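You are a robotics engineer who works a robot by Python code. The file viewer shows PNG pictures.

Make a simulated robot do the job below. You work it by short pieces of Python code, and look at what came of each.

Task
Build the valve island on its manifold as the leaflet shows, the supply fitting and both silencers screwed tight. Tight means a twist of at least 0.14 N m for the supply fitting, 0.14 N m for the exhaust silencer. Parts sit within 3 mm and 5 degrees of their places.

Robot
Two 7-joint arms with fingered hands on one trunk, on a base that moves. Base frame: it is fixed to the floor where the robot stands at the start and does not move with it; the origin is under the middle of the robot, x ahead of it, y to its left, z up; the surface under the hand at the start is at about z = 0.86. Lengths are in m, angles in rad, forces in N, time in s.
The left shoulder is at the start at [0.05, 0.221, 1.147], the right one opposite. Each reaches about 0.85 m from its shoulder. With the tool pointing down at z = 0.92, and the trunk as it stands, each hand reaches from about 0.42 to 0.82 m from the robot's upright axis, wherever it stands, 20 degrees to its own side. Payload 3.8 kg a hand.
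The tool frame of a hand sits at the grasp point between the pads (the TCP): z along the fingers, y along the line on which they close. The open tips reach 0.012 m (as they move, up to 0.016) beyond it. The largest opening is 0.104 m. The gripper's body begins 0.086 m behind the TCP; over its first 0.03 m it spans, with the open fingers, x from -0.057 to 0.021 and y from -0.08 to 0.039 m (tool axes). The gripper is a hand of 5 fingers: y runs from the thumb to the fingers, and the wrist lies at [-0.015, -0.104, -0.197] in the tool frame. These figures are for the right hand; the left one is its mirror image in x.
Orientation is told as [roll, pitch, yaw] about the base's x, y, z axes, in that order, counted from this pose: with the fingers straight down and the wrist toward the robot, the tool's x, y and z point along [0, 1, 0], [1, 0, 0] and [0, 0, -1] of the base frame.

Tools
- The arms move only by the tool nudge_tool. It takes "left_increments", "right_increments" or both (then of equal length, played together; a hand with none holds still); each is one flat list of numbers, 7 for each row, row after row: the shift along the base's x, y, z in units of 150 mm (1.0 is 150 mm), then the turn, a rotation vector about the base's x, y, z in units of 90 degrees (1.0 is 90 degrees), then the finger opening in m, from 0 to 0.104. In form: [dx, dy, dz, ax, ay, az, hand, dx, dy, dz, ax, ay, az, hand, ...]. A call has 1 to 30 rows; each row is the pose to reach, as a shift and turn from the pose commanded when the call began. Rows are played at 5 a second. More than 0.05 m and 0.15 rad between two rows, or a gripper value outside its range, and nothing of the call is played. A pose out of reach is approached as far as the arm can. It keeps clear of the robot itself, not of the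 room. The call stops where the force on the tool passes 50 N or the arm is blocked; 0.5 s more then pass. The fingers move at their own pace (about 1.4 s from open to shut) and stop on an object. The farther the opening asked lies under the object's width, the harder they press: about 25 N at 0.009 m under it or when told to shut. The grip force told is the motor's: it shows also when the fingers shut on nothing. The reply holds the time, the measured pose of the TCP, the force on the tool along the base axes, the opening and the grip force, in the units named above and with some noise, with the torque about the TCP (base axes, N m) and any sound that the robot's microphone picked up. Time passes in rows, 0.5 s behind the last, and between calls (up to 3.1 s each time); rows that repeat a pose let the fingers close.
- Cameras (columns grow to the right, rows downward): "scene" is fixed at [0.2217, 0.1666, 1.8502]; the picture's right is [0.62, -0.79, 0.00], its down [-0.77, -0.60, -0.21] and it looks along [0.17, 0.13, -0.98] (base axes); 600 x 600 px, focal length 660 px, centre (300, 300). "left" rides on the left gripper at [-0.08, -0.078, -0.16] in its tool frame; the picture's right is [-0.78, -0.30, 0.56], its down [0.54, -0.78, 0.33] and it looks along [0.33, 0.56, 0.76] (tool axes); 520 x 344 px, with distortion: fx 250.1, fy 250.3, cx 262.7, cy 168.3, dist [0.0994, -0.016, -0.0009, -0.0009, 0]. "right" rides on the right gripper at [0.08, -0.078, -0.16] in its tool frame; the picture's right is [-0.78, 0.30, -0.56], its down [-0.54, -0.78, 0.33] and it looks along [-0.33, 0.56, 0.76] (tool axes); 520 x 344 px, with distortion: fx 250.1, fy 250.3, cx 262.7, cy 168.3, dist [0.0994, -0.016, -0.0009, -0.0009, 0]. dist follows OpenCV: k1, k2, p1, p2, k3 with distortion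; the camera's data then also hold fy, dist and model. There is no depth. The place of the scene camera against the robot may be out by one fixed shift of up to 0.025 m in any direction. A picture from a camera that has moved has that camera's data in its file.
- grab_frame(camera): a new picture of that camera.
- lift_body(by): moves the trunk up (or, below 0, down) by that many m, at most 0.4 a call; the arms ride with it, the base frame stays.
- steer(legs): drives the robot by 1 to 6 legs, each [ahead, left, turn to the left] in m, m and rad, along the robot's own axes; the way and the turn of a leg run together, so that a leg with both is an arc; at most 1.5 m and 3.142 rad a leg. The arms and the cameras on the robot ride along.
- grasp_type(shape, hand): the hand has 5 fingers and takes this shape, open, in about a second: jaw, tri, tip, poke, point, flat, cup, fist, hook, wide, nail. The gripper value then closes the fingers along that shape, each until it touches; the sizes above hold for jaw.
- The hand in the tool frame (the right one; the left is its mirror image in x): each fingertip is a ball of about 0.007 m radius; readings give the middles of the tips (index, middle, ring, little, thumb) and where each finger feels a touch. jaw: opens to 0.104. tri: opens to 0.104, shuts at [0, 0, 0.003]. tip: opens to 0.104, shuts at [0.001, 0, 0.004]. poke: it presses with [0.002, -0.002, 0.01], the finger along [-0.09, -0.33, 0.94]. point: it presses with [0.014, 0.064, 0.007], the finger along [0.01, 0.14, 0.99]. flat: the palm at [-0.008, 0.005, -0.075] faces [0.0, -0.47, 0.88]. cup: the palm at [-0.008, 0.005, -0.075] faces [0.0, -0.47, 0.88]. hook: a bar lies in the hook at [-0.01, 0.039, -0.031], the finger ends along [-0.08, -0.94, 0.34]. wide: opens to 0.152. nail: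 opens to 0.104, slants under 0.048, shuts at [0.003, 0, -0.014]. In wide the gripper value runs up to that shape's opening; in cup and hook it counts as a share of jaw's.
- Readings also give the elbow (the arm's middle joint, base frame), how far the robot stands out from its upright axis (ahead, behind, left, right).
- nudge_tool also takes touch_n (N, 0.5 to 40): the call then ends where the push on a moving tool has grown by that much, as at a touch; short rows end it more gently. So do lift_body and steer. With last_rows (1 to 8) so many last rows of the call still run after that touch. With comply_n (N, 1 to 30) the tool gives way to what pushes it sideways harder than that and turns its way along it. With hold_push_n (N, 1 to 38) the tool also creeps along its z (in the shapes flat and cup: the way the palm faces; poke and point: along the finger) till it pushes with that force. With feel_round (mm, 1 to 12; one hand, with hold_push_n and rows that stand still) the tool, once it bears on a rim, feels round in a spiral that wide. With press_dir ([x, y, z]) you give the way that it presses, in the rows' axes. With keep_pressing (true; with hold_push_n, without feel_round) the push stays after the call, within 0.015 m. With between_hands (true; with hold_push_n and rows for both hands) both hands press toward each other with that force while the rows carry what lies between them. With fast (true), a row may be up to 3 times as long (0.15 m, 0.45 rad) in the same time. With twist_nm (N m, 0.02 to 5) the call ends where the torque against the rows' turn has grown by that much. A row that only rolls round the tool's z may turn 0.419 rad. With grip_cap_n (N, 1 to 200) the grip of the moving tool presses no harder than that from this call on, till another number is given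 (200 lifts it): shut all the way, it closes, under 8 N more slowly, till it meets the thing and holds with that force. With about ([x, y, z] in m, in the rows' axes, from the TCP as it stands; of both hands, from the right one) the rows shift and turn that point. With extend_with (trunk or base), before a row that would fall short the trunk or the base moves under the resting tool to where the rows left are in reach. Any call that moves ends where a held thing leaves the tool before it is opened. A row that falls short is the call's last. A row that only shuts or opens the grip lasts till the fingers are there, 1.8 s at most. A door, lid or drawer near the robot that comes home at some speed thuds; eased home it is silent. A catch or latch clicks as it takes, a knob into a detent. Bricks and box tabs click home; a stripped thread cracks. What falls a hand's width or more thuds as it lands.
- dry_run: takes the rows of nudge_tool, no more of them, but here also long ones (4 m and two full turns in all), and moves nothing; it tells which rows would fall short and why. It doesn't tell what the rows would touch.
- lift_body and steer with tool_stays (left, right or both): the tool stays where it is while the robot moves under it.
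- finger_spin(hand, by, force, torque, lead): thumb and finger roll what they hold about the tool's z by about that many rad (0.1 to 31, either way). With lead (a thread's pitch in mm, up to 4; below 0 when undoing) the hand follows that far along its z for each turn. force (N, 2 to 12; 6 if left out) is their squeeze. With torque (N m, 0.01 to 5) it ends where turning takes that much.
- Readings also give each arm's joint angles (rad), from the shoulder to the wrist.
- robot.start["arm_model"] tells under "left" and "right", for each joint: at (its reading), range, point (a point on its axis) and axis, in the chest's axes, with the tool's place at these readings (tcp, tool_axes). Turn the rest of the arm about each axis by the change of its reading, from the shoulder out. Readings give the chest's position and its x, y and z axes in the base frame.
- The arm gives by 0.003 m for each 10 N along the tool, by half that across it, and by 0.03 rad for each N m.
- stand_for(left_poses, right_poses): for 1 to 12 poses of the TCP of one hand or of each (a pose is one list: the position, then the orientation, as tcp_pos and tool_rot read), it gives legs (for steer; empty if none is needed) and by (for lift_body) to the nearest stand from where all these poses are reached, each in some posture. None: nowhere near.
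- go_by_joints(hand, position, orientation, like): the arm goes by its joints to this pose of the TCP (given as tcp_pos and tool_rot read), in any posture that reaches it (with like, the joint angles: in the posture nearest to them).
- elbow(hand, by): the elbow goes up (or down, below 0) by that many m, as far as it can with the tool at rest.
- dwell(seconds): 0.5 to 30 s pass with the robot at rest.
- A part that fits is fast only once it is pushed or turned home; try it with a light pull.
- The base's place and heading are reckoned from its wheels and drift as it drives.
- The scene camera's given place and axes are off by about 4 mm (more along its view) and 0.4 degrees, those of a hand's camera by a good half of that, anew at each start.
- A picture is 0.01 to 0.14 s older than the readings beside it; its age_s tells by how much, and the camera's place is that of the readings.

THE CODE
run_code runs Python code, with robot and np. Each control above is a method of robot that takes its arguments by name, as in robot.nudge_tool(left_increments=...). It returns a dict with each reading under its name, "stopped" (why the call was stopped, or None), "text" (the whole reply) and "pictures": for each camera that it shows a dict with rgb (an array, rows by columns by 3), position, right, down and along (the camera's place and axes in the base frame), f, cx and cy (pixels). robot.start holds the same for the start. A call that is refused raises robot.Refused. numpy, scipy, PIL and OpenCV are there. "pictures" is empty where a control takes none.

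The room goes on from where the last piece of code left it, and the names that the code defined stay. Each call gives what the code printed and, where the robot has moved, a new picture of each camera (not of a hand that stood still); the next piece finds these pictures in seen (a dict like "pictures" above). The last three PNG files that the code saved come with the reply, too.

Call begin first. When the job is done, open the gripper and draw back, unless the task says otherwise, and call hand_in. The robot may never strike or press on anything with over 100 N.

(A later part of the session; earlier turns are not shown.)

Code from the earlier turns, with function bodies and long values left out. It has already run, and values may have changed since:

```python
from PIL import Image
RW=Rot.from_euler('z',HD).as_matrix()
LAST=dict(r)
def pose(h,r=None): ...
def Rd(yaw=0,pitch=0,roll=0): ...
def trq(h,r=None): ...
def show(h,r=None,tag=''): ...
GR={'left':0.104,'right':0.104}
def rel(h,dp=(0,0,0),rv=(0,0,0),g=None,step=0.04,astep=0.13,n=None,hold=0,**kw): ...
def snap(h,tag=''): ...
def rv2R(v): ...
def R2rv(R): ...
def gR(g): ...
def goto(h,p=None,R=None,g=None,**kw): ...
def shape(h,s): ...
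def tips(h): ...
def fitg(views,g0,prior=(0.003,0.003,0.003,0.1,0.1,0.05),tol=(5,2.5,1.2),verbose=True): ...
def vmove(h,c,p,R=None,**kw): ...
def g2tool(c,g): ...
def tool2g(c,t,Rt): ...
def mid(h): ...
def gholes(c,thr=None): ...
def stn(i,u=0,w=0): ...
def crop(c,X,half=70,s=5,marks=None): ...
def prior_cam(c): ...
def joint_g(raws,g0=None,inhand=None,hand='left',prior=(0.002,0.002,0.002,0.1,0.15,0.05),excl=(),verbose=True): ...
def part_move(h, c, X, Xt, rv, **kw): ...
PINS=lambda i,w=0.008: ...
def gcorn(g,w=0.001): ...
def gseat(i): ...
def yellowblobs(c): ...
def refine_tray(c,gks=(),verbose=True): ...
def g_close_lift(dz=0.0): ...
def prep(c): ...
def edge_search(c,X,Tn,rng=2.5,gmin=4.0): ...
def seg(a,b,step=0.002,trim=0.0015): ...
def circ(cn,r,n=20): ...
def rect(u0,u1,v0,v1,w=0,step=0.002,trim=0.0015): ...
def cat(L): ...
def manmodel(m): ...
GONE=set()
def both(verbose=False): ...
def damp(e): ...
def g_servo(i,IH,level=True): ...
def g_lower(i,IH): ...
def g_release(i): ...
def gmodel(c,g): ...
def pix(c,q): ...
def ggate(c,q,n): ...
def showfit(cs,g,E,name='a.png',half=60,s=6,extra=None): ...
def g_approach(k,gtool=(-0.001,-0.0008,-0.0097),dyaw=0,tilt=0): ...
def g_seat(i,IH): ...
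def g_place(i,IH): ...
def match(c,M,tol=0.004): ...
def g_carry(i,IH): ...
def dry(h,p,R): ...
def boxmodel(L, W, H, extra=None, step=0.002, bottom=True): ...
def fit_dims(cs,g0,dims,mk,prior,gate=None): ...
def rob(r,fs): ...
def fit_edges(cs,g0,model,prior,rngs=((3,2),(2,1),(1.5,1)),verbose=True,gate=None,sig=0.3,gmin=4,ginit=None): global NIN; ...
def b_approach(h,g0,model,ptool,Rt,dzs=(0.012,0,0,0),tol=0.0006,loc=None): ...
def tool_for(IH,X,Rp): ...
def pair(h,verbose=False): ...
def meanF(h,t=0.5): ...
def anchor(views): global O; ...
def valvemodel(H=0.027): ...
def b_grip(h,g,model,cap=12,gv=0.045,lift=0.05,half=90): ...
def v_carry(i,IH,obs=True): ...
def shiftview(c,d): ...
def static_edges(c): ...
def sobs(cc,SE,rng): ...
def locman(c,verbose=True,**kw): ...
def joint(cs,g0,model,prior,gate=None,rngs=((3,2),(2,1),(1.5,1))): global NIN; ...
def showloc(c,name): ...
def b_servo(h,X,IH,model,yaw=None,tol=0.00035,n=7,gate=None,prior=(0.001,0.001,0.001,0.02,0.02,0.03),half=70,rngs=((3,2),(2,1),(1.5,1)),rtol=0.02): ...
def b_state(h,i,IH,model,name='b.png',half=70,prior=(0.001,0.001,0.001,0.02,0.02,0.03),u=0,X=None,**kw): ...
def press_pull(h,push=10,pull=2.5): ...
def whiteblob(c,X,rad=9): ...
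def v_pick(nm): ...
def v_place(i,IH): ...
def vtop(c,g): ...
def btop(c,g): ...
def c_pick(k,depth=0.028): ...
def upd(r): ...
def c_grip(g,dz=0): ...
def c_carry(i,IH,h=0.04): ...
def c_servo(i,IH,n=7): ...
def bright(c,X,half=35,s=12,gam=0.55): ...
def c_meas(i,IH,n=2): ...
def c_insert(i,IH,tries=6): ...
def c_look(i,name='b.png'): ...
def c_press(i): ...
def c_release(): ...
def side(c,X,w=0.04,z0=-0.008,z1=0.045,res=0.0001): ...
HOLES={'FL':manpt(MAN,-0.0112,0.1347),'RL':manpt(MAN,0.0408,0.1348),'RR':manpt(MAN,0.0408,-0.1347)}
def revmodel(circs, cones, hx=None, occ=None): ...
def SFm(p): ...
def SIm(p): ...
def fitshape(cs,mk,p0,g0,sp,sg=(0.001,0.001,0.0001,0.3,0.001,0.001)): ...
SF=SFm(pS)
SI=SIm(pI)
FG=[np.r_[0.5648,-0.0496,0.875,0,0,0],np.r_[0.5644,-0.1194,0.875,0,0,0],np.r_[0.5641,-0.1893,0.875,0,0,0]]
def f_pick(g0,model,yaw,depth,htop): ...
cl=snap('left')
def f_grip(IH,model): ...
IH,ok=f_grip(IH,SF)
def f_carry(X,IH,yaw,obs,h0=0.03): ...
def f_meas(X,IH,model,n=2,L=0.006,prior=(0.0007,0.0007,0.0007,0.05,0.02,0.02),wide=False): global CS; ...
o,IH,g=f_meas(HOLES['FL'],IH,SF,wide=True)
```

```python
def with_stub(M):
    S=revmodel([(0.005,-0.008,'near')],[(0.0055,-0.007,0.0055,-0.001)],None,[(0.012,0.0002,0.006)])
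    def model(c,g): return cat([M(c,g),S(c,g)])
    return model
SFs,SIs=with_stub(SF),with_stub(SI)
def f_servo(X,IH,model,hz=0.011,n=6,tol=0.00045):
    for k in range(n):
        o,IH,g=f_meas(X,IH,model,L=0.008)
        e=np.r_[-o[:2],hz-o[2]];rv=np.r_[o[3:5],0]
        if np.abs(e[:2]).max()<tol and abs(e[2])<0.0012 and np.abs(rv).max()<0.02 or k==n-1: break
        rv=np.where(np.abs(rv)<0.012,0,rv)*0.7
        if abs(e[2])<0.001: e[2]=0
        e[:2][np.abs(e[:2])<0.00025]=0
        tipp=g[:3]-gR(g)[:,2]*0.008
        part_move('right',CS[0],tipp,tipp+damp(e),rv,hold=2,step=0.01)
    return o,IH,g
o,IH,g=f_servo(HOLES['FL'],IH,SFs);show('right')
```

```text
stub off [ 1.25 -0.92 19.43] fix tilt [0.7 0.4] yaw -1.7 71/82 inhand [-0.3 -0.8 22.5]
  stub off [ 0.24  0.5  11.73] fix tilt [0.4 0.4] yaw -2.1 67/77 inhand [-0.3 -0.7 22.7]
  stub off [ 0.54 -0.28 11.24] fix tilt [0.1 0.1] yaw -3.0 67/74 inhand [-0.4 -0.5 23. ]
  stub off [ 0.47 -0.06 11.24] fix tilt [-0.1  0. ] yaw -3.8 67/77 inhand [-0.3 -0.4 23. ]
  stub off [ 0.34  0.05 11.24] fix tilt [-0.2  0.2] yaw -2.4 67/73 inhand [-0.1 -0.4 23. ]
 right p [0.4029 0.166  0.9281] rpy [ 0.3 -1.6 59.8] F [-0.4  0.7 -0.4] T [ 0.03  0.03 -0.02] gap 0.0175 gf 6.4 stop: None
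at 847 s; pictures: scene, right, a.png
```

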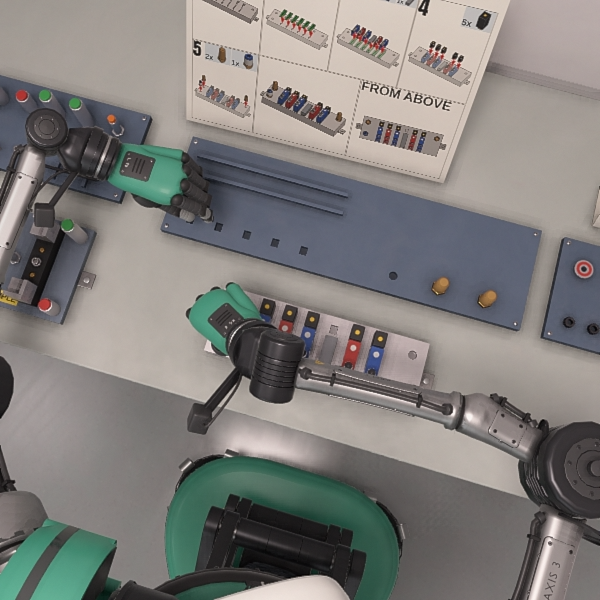

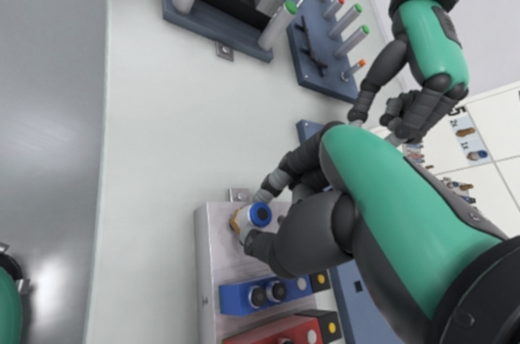

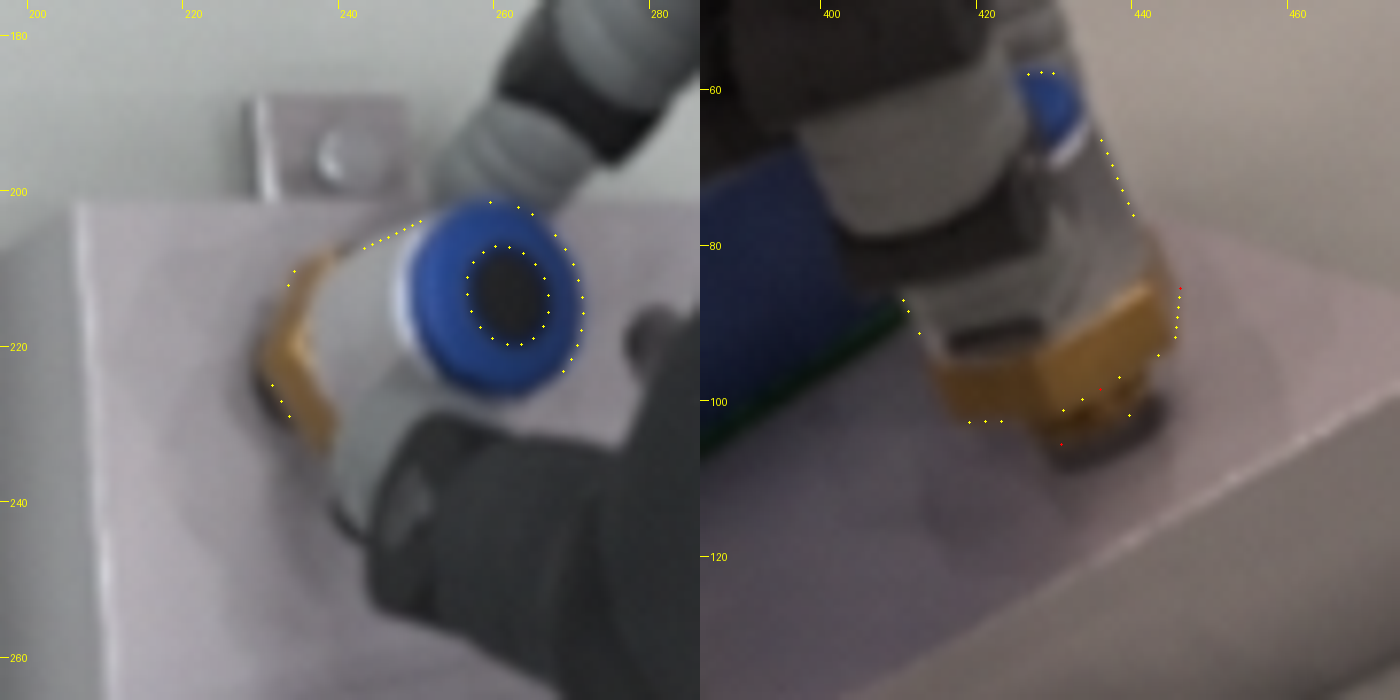

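```python
r=rel('right',[0,0,-0.011],n=13,touch_n=2.5);show('right',r)
o,IH,g=f_meas(HOLES['FL'],IH,SFs,L=0.008);print(meanF('right'))
Image.fromarray(np.hstack([side(CS[1],HOLES['FL'],z0=-0.012,z1=0.045),side(CS[0],HOLES['FL'],z0=-0.012,z1=0.045)])).save('b.png')
```

```text
right p [0.4024 0.1651 0.9225] rpy [ 0.4 -1.5 59.8] F [-0.6  0.4 -1.8] T [-0.03  0.    0.  ] gap 0.017 gf 6.3 stop: stopped in row 7 (right hand): the force on the tool changed by as much as was asked; the commanded pose now lies on the row's line, as far along as the tool got [('right_touch', [[-0.0002, 0.0099, 0.0041], None, None, None, [-0.0001, -0.0099, 0.003]])]
  stub off [0.03 0.28 5.93] fix tilt [ 0.4 -0.1] yaw -1.0 70/80 inhand [-0.2 -0.5 23.7]
[-0.3599  0.6613 -1.46  ]
at 850 s; pictures: scene, right, a.png, b.png
```

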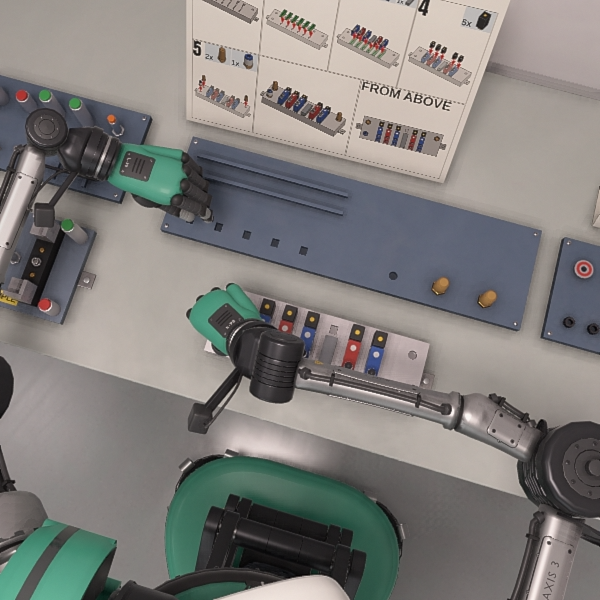

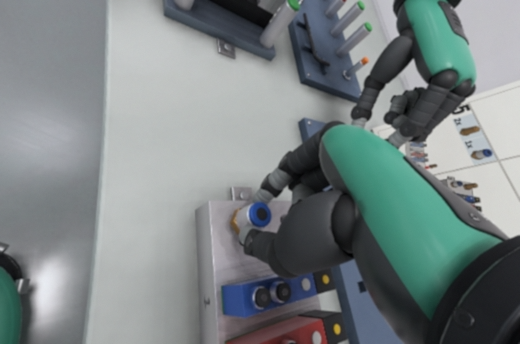

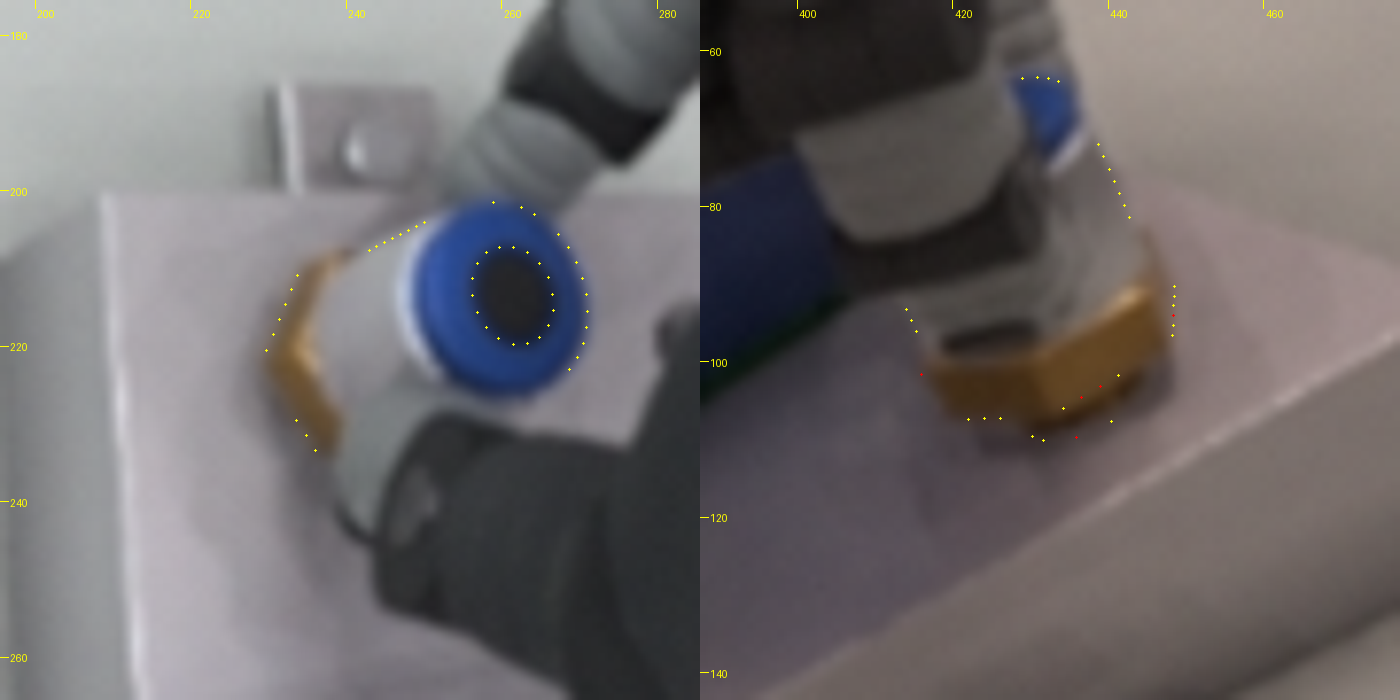

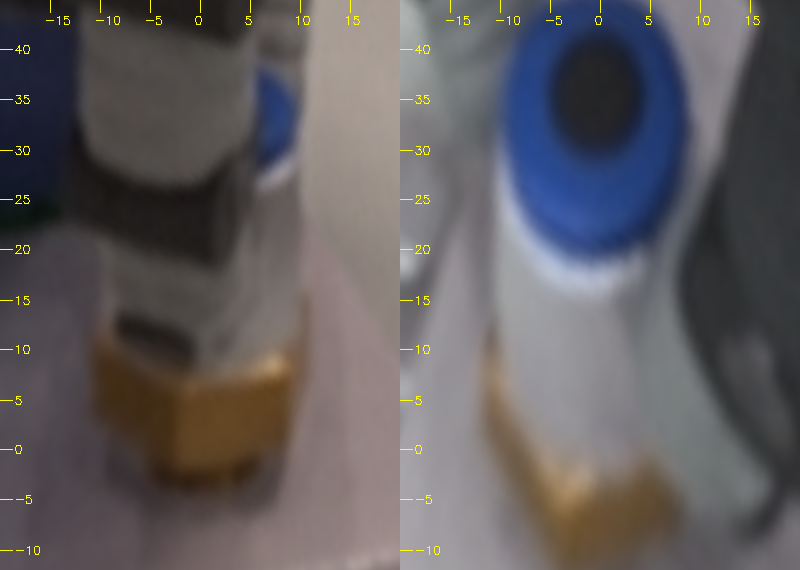

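```python
r=rel('right',[0,0,-0.001],n=1,hold=1);print(meanF('right'))
GONE.add(8)
r=upd(robot.finger_spin(hand='right',by=3.0,lead=1.5,torque=0.1));print(r['text'][:1500])
def f_look(X,model,z,name='a.png'):
    cs=pair('right');best=None
    for yaw in np.radians([0,20,40]):
        g,E,c2=joint(cs,np.r_[X+[0,0,z],yaw,0,0],model,(0.0005,0.0005,0.002,0.2,0.015,0.015),rngs=((4,3),(2.5,2),(2,1),(1.5,1)));s=int(NIN.split('/')[0])
        if best is None or s>best[0]: best=(s,g,E,c2,NIN)
    s,g,E,cs,N=best
    print('  part',((g[:3]-X)*1000).round(2),np.degrees(g[3:]).round(1),N,'in tool',(g2tool(cs[0],g)[0]*1000).round(1));showfit(cs,g,E,name,half=45,s=350/45)
    return g,cs
g,cs=f_look(HOLES['FL'],SF,0.005)
```

```text
[-0.6149 -0.4324  0.3   ]
time_s: 861.5
left_tcp_pos: [0.3784, 0.4933, 0.941]
left_tool_rot: [-0.004, -0.488, -1.188]
left_wrist_force: [0.6, -0.3, 0.2]
left_wrist_torque: [0.02, -0.01, 0.04]
left_finger_gap: 0.0203
left_gripper_force: 0.0
left_shape: tip
left_fingertips: [[0.0, 0.0175, 0.0033], [0.0091, -0.0043, -0.0464], [0.0246, -0.0077, -0.0551], [0.0365, -0.0082, -0.0625], [0.0007, -0.0185, 0.003]]
left_joint angles: [1.138, 0.848, -0.787, 1.084, 2.222, -1.557, -1.452]
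left_elbow: [0.0204, 0.5433, 1.0486]
right_tcp_pos: [0.2682, 0.3647, 0.9209]
right_tool_rot: [0.004, -0.027, 1.424]
right_wrist_force: [0.3, 0.3, 0.4]
right_wrist_torque: [-0.02, 0.0, -0.01]
right_finger_gap: 0.0234
right_gripper_force: 0.2
right_shape: tip
right_fingertips: [[0.0077, 0.0179, 0.0037], [-0.0083, -0.0037, -0.0507], [-0.025, -0.0042, -0.0604], [-0.037, -0.0063, -0.0659], [-0.0054, -0.0184, 0.0023]]
right_joint angles: [1.637, 0.246, -1.585, 1.85, 1.089, -1.002, 0.682]
right_elbow: [0.372, -0.0586, 1.1182]
trunk travel left (down, up): [-0.223, 0.234]
robot x, y, heading: [-0.042, 0.06, 0.378]
stands out: [0.614, 0.37, 0.492, 0.358]
chest position: [-0.0317, 0.0632, 1.1493]
chest axes: [[0.9189, 0.3673, -0.144], [-0.3712, 0.9286, -0.0001], [0.1336, 0.0535, 0.9896]]
fingers rolled: 3.037
strokes: 5
  part [ 0.11 -0.09  4.99] [-0.9  0.1 -0.4] 74/83 in tool [ 0.3 -1.3 22.7]
at 862 s; pictures: scene, right, a.png
```

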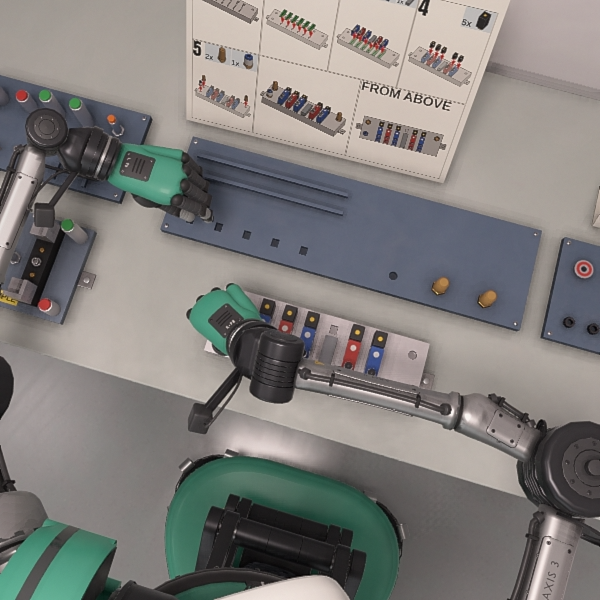

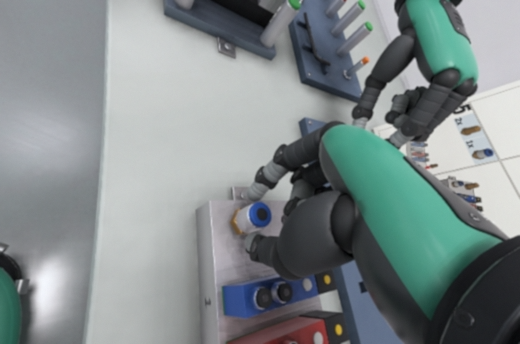

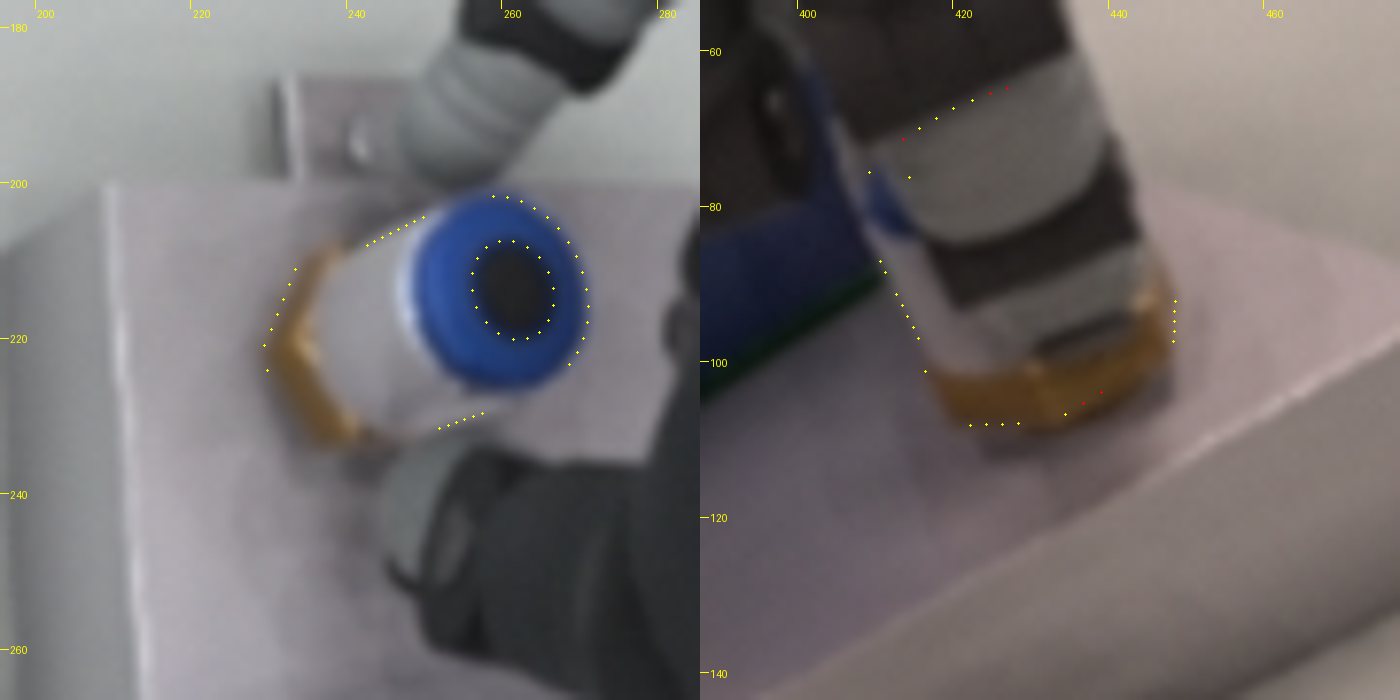

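```python
def spin(by,lead=2.0,torque=0.1,**kw):
    r=upd(robot.finger_spin(hand='right',by=by,lead=lead,torque=torque,**kw));GR['right']=r['right_finger_gap']
    t=r['text'];print([l for l in t.split('\n') if not l.startswith(('left','right_','trunk','robot x','stands','chest'))]);show('right',r);return r
r=spin(6.28)
g,cs=f_look(HOLES['FL'],SF,0.003)
```

```text
['time_s: 882.4', 'fingers rolled: 6.248', 'strokes: 9']
 right p [0.403  0.1668 0.9191] rpy [ 0.2 -1.5 59.8] F [0.9 0.4 0.4] T [ 0.03 -0.01  0.  ] gap 0.0239 gf 0.2 stop: None []
  part [0.19 0.32 2.27] [-5.5 -0.1 -0.1] 78/91 in tool [-0.1 -0.5 23.5]
at 882 s; pictures: scene, a.png
```

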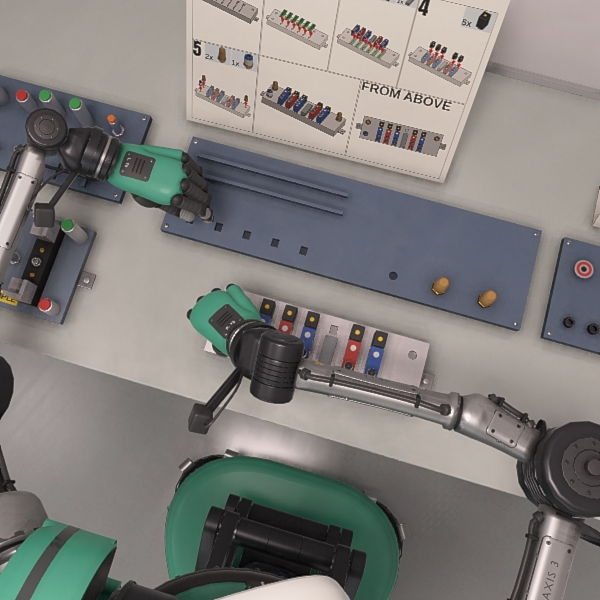

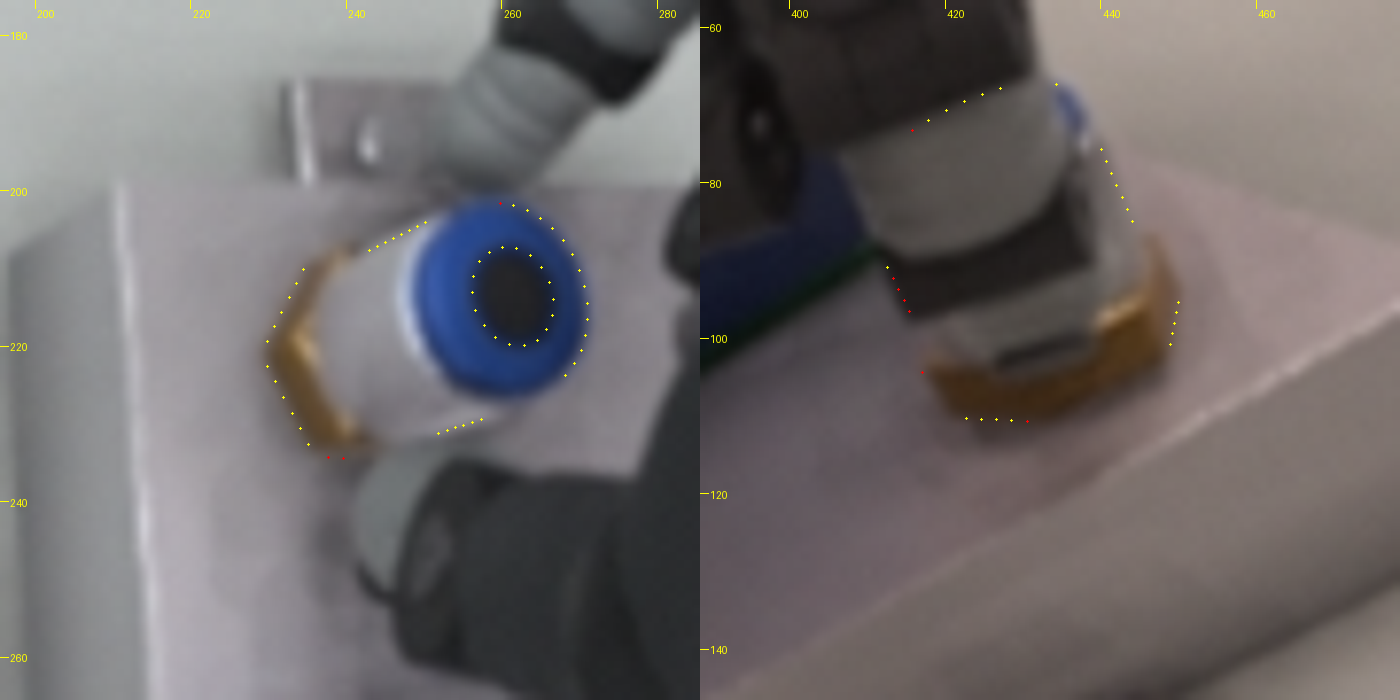

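```python
r=spin(9,lead=2.5,torque=0.1)
g,cs=f_look(HOLES['FL'],SF,0.0005)
```

```text
['time_s: 917.3', 'fingers rolled: 9.006', 'strokes: 16']
 right p [0.4029 0.1668 0.9164] rpy [ 0.2 -1.5 59.8] F [-0.1 -0.4  0.7] T [ 0.   -0.04 -0.01] gap 0.023 gf 0.1 stop: None []
  part [0.22 0.12 0.66] [17.6 -0.1 -0.3] 88/96 in tool [-0.1 -1.4 21.9]
at 917 s; pictures: scene, right, a.png
```

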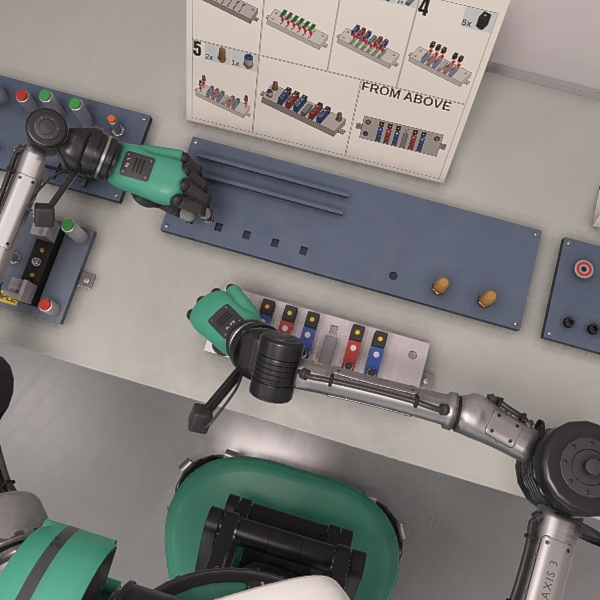

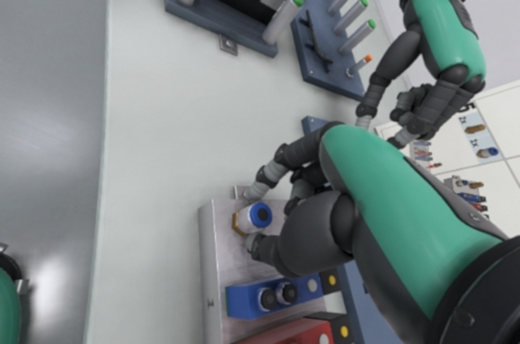

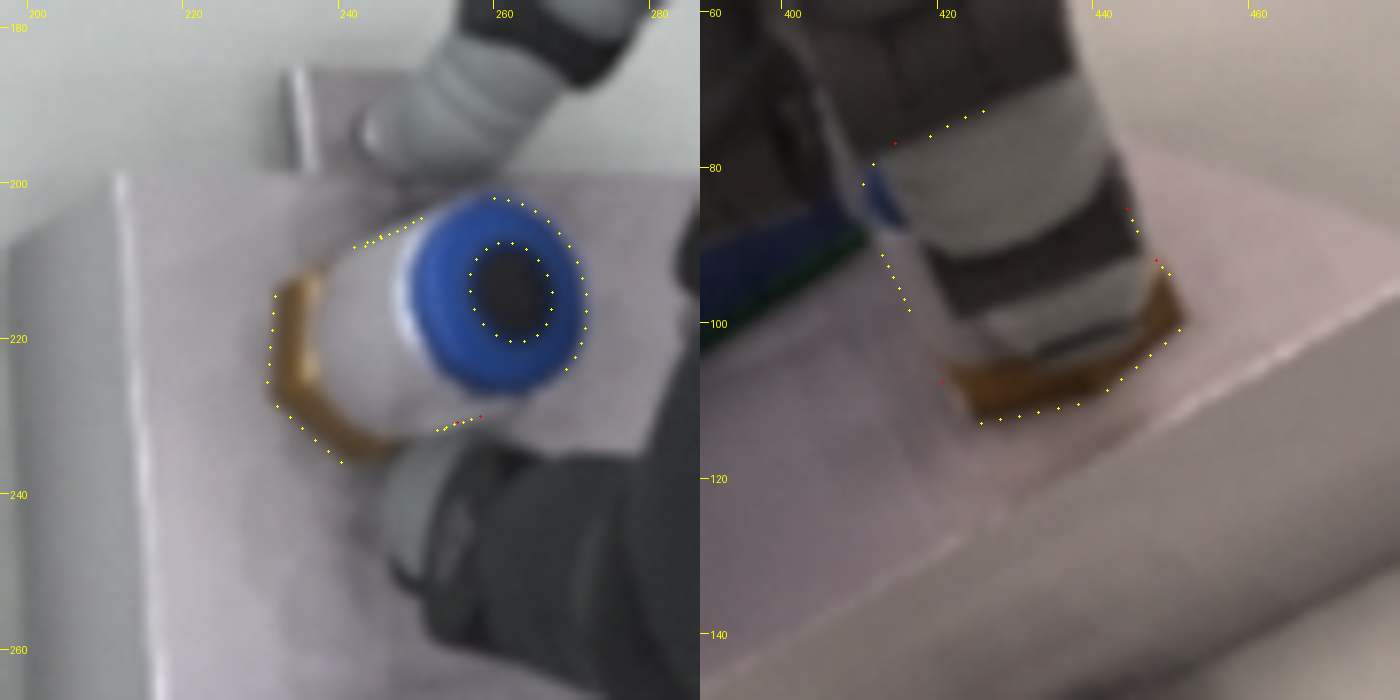

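```python
print(r['text'][-400:])
r=rel('right',g=0.030,n=1,hold=2);print(tips('right')[[0,4]])
def meanT(h='right',n=6):
    T=[];F=[]
    for k in range(n):
        r=upd(robot.dwell(seconds=0.5));T.append(trq(h,r));F.append(np.array(r[h+'_mean force'])@RW)
    return np.mean(T,0),np.mean(F,0)
T0,F0=meanT();print(T0,F0)
r=rel('right',g=0.0,n=1,hold=3,grip_cap_n=200);show('right',r);print(tips('right')[[0,4]])
print(meanT(n=3))
for k in range(4):
    r=rel('right',rv=[0,0,-0.06],n=3,hold=1,twist_nm=0.15);show('right',r);T,F=meanT(n=3);print(k,T.round(3),F.round(1),tips('right')[[0,4]].round(4).tolist())
    if T[2]>0.17 or r['stopped']: break
g,cs=f_look(HOLES['FL'],SF,0.0005)
```

```text
joint angles: [1.628, 0.244, -1.59, 1.847, 1.077, -0.997, 0.684]
right_elbow: [0.3748, -0.0598, 1.116]
trunk travel left (down, up): [-0.223, 0.234]
robot x, y, heading: [-0.042, 0.06, 0.378]
stands out: [0.614, 0.37, 0.492, 0.358]
chest position: [-0.0317, 0.0632, 1.1493]
chest axes: [[0.9189, 0.3673, -0.144], [-0.3711, 0.9286, -0.0001], [0.1336, 0.0535, 0.9896]]
fingers rolled: 9.006
strokes: 16
[[ 0.0001  0.0219  0.0045]
 [ 0.0004 -0.0232  0.0026]]
[0.0127 0.0003 0.0033] [-0.109  -0.0928  0.01  ]
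 right p [0.4028 0.1669 0.916 ] rpy [ 0.2 -1.5 59.8] F [-0.4 -0.6  0.4] T [ 0.05 -0.02  0.02] gap 0.0117 gf 25.0 stop: None [('right_touch', [[0.0, 0.0092, 0.0038], None, None, None, [0.0, -0.0094, 0.0027]])]
[[ 0.0014  0.0133  0.0046]
 [ 0.0004 -0.0148  0.0026]]
(array([ 0.0359, -0.    , -0.02  ]), array([-0.3676,  0.2119,  0.0733]))
 right p [0.4025 0.1672 0.916 ] rpy [ 0.6 -1.5 56.4] F [-1.6 -0.3 -0.2] T [0.03 0.01 0.07] gap 0.0116 gf 24.8 stop: None [('right_touch', [[0.0003, 0.0096, 0.0042], None, None, None, [-0.0012, -0.0092, 0.0034]])]
0 [ 0.002 -0.004  0.077] [-1.3 -0.5 -0.1] [[0.0014, 0.0133, 0.0046], [-0.0004, -0.0152, 0.0026]]
 right p [0.4025 0.1673 0.9161] rpy [ 0.6 -1.7 53.2] F [-0.9 -0.8 -0.3] T [-0.01 -0.03  0.1 ] gap 0.0113 gf 25.0 stop: None [('right_touch', [[-0.0006, 0.0082, 0.004], None, None, None, [-0.0012, -0.01, 0.0029]])]
1 [0.02  0.014 0.127] [-1.  -0.4 -0. ] [[0.0014, 0.0133, 0.0046], [-0.0004, -0.0152, 0.0026]]
 right p [0.4026 0.1669 0.9161] rpy [ 0.6 -1.7 49.7] F [ 2.3  1.1 -0.7] T [0.01 0.03 0.18] gap 0.0114 gf 24.8 stop: None [('right_touch', [[-0.0002, 0.0086, 0.0039], None, None, None, [-0.0006, -0.0097, 0.0028]])]
2 [-0.002  0.004  0.173] [ 2.1  0.6 -0. ] [[0.0014, 0.0133, 0.0046], [-0.0004, -0.0152, 0.0026]]
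  part [0.12 0.31 0.27] [11.4  0.5 -0.1] 67/75 in tool [-0.8 -1.1 22.3]
at 932 s; pictures: scene, right, a.png
```

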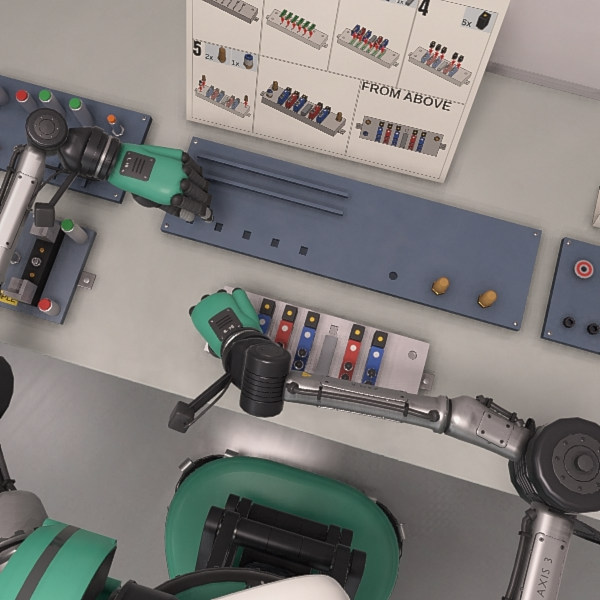

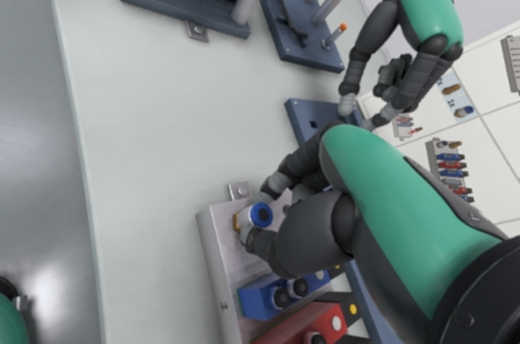

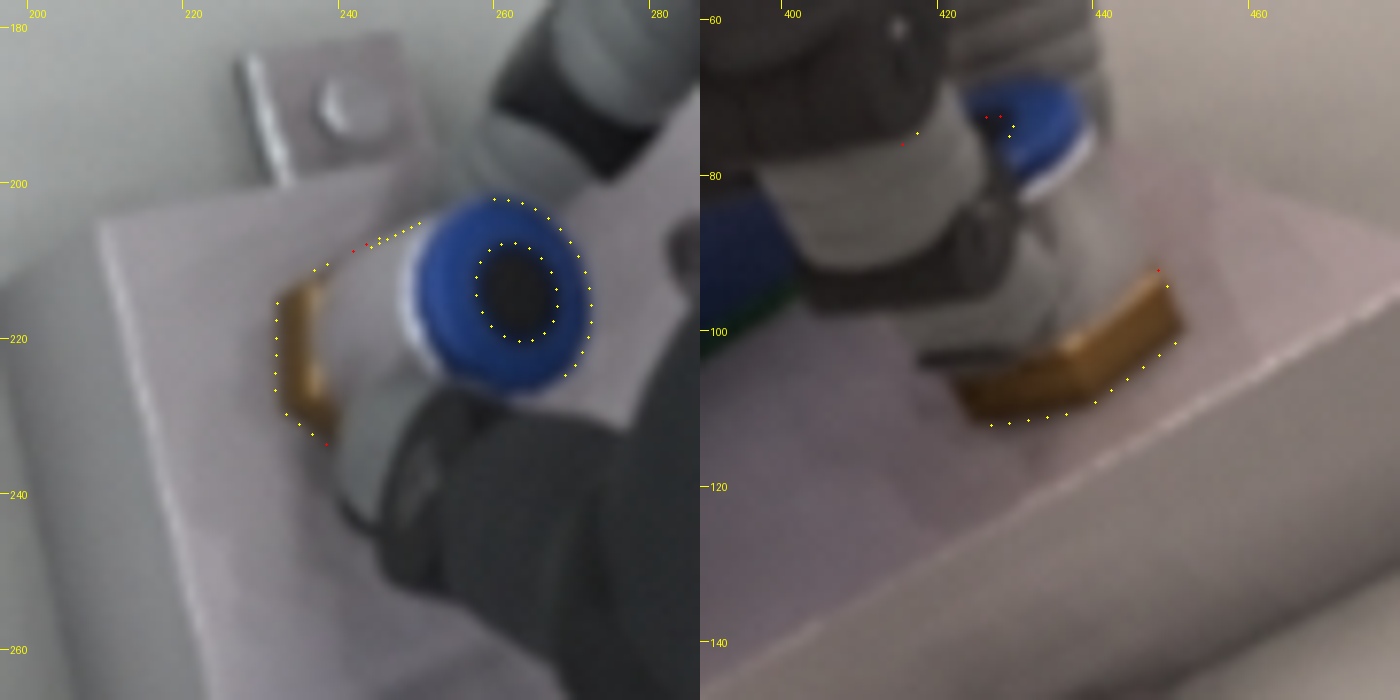

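```python
r=rel('right',rv=[0,0,-0.05],n=3,hold=1,twist_nm=0.1);show('right',r);T,F=meanT(n=6);print(T.round(3),F.round(1))
g,cs=f_look(HOLES['FL'],SF,0.0005,'b.png')
r=rel('right',g=0.032,n=1,hold=2);show('right',r)
r=rel('right',[0,0,0.03],n=5,hold=1,touch_n=5);show('right',r)
g,cs=f_look(HOLES['FL'],SF,0.0005);gFL=g.copy()
```

```text
right p [0.4026 0.1671 0.9161] rpy [ 0.7 -1.6 47. ] F [ 1.5 -1.1 -0.2] T [-0.04 -0.01  0.22] gap 0.0114 gf 25.4 stop: None [('right_touch', [[0.0008, 0.0086, 0.0038], None, None, None, [0.0001, -0.0102, 0.0029]])]
[-0.022 -0.     0.178] [ 0.4 -0.7 -0. ]
  part [0.25 0.31 0.22] [10.6  0.2 -0.1] 70/77 in tool [-0.3 -1.3 22.2]
 right p [0.4027 0.1672 0.9166] rpy [ 0.6 -1.7 46.7] F [-0.3 -0.6  0.8] T [ 0.01 -0.02  0.  ] gap 0.0315 gf 0.0 stop: None []
 right p [0.402  0.1685 0.9466] rpy [ 0.6 -1.7 46.7] F [-0.3  0.4  1.4] T [0.01 0.05 0.02] gap 0.0315 gf 0.0 stop: None []
  part [0.16 0.45 0.76] [ 9.7 -0.2  0.3] 91/105 in tool [-1.  -2.5 51.8]
at 940 s; pictures: scene, right, b.png, a.png
```

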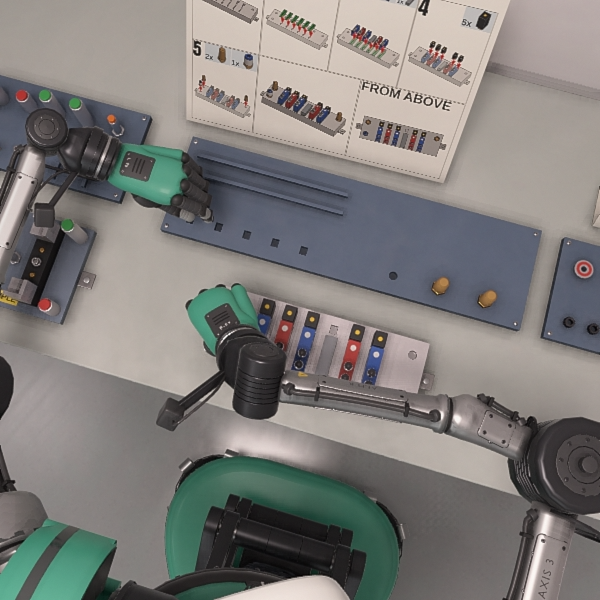

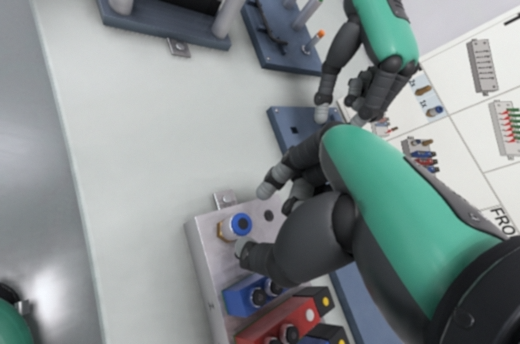

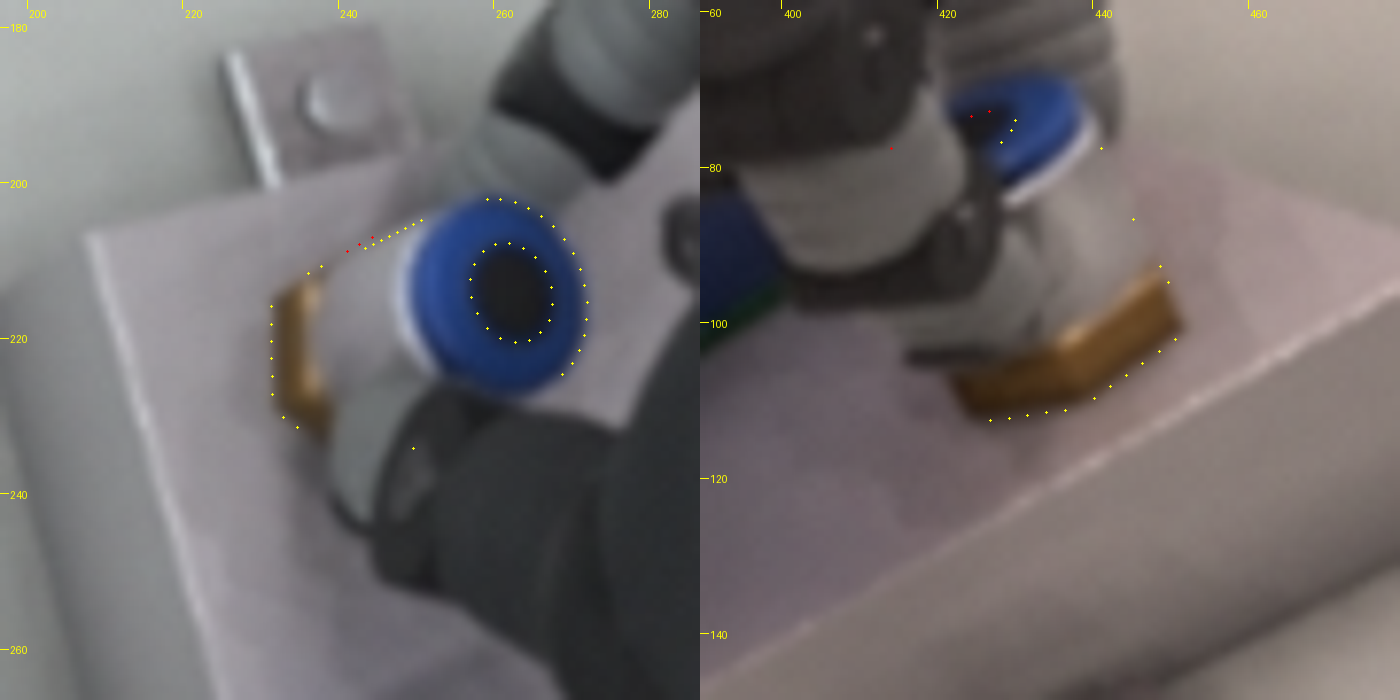

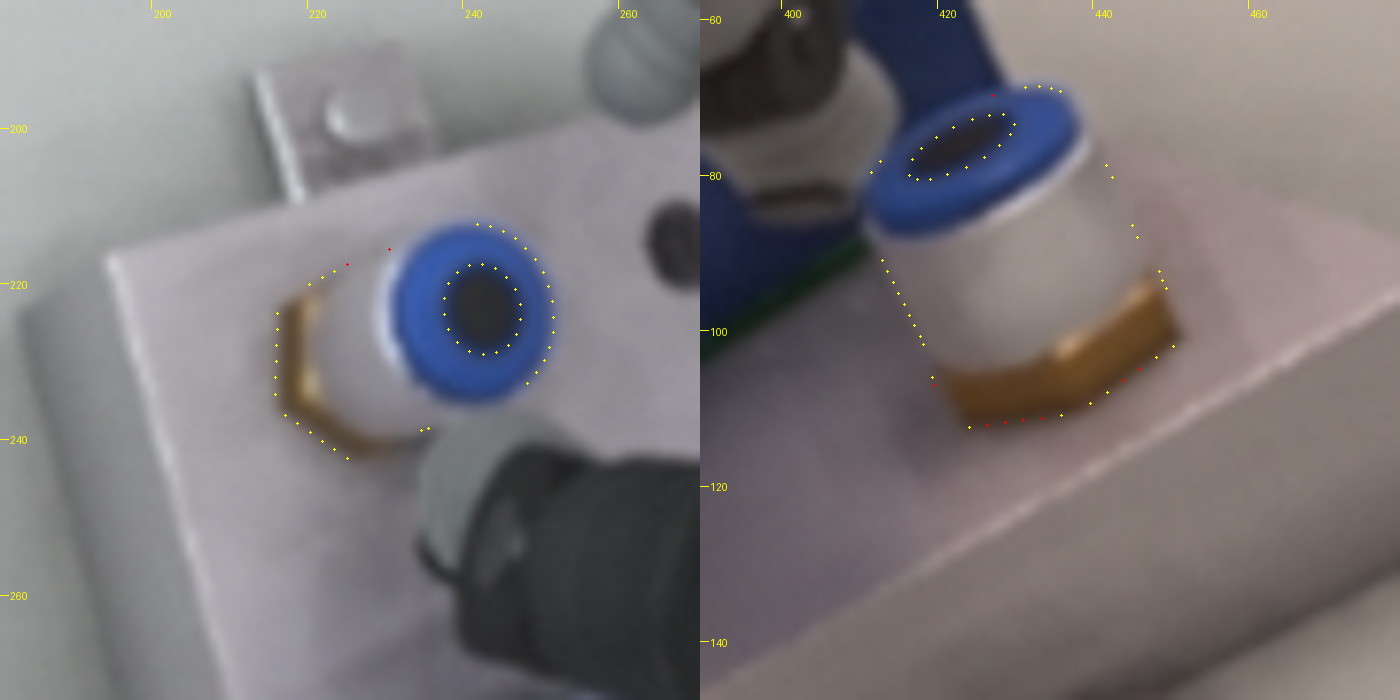

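```python
rel('right',[0,0,0.045],n=2)
goto('right',[0.52,0.0,0.995],Rd(60))
goto('left',[0.607,0.06,0.955],Rd(-90,-25)) if False else None
goto('right',[0.5644,-0.1194,0.995],Rd(60))
goto('left',[0.607,0.04,0.955],Rd(-90,-25))
g,IH=f_pick(FG[1],SI,60,0.026,0.038)
cl=snap('left');Image.fromarray(crop(cl,FG[1][:3]+[0,0,0.02],60,6)).save('b.png')
```

```text
in tool [-2.4  3.6 55. ] 44/54 [0.2 0.1 0. ]
in tool [-0.4 -0.9 52.9] 48/55 [0.3 0.  0. ]
in tool [ 1.7  0.1 34.2] 49/55 [0.3 0.  0. ]
in tool [ 2.   0.3 28.4] 47/51 [ 0.2  0.  -0. ]
in tool [ 1.5 -0.6 26.8] 51/57 [0.2 0.  0. ]
in tool [ 1.5 -0.6 27. ] 51/55 [0.3 0.  0. ]
[[-0.0002  0.0239  0.0043]
 [-0.0002 -0.0251  0.0023]] [1.449, 0.827, -1.342, 1.595, 1.607, -0.993, -0.363]
at 953 s; pictures: scene, right, left, a.png, b.png
```

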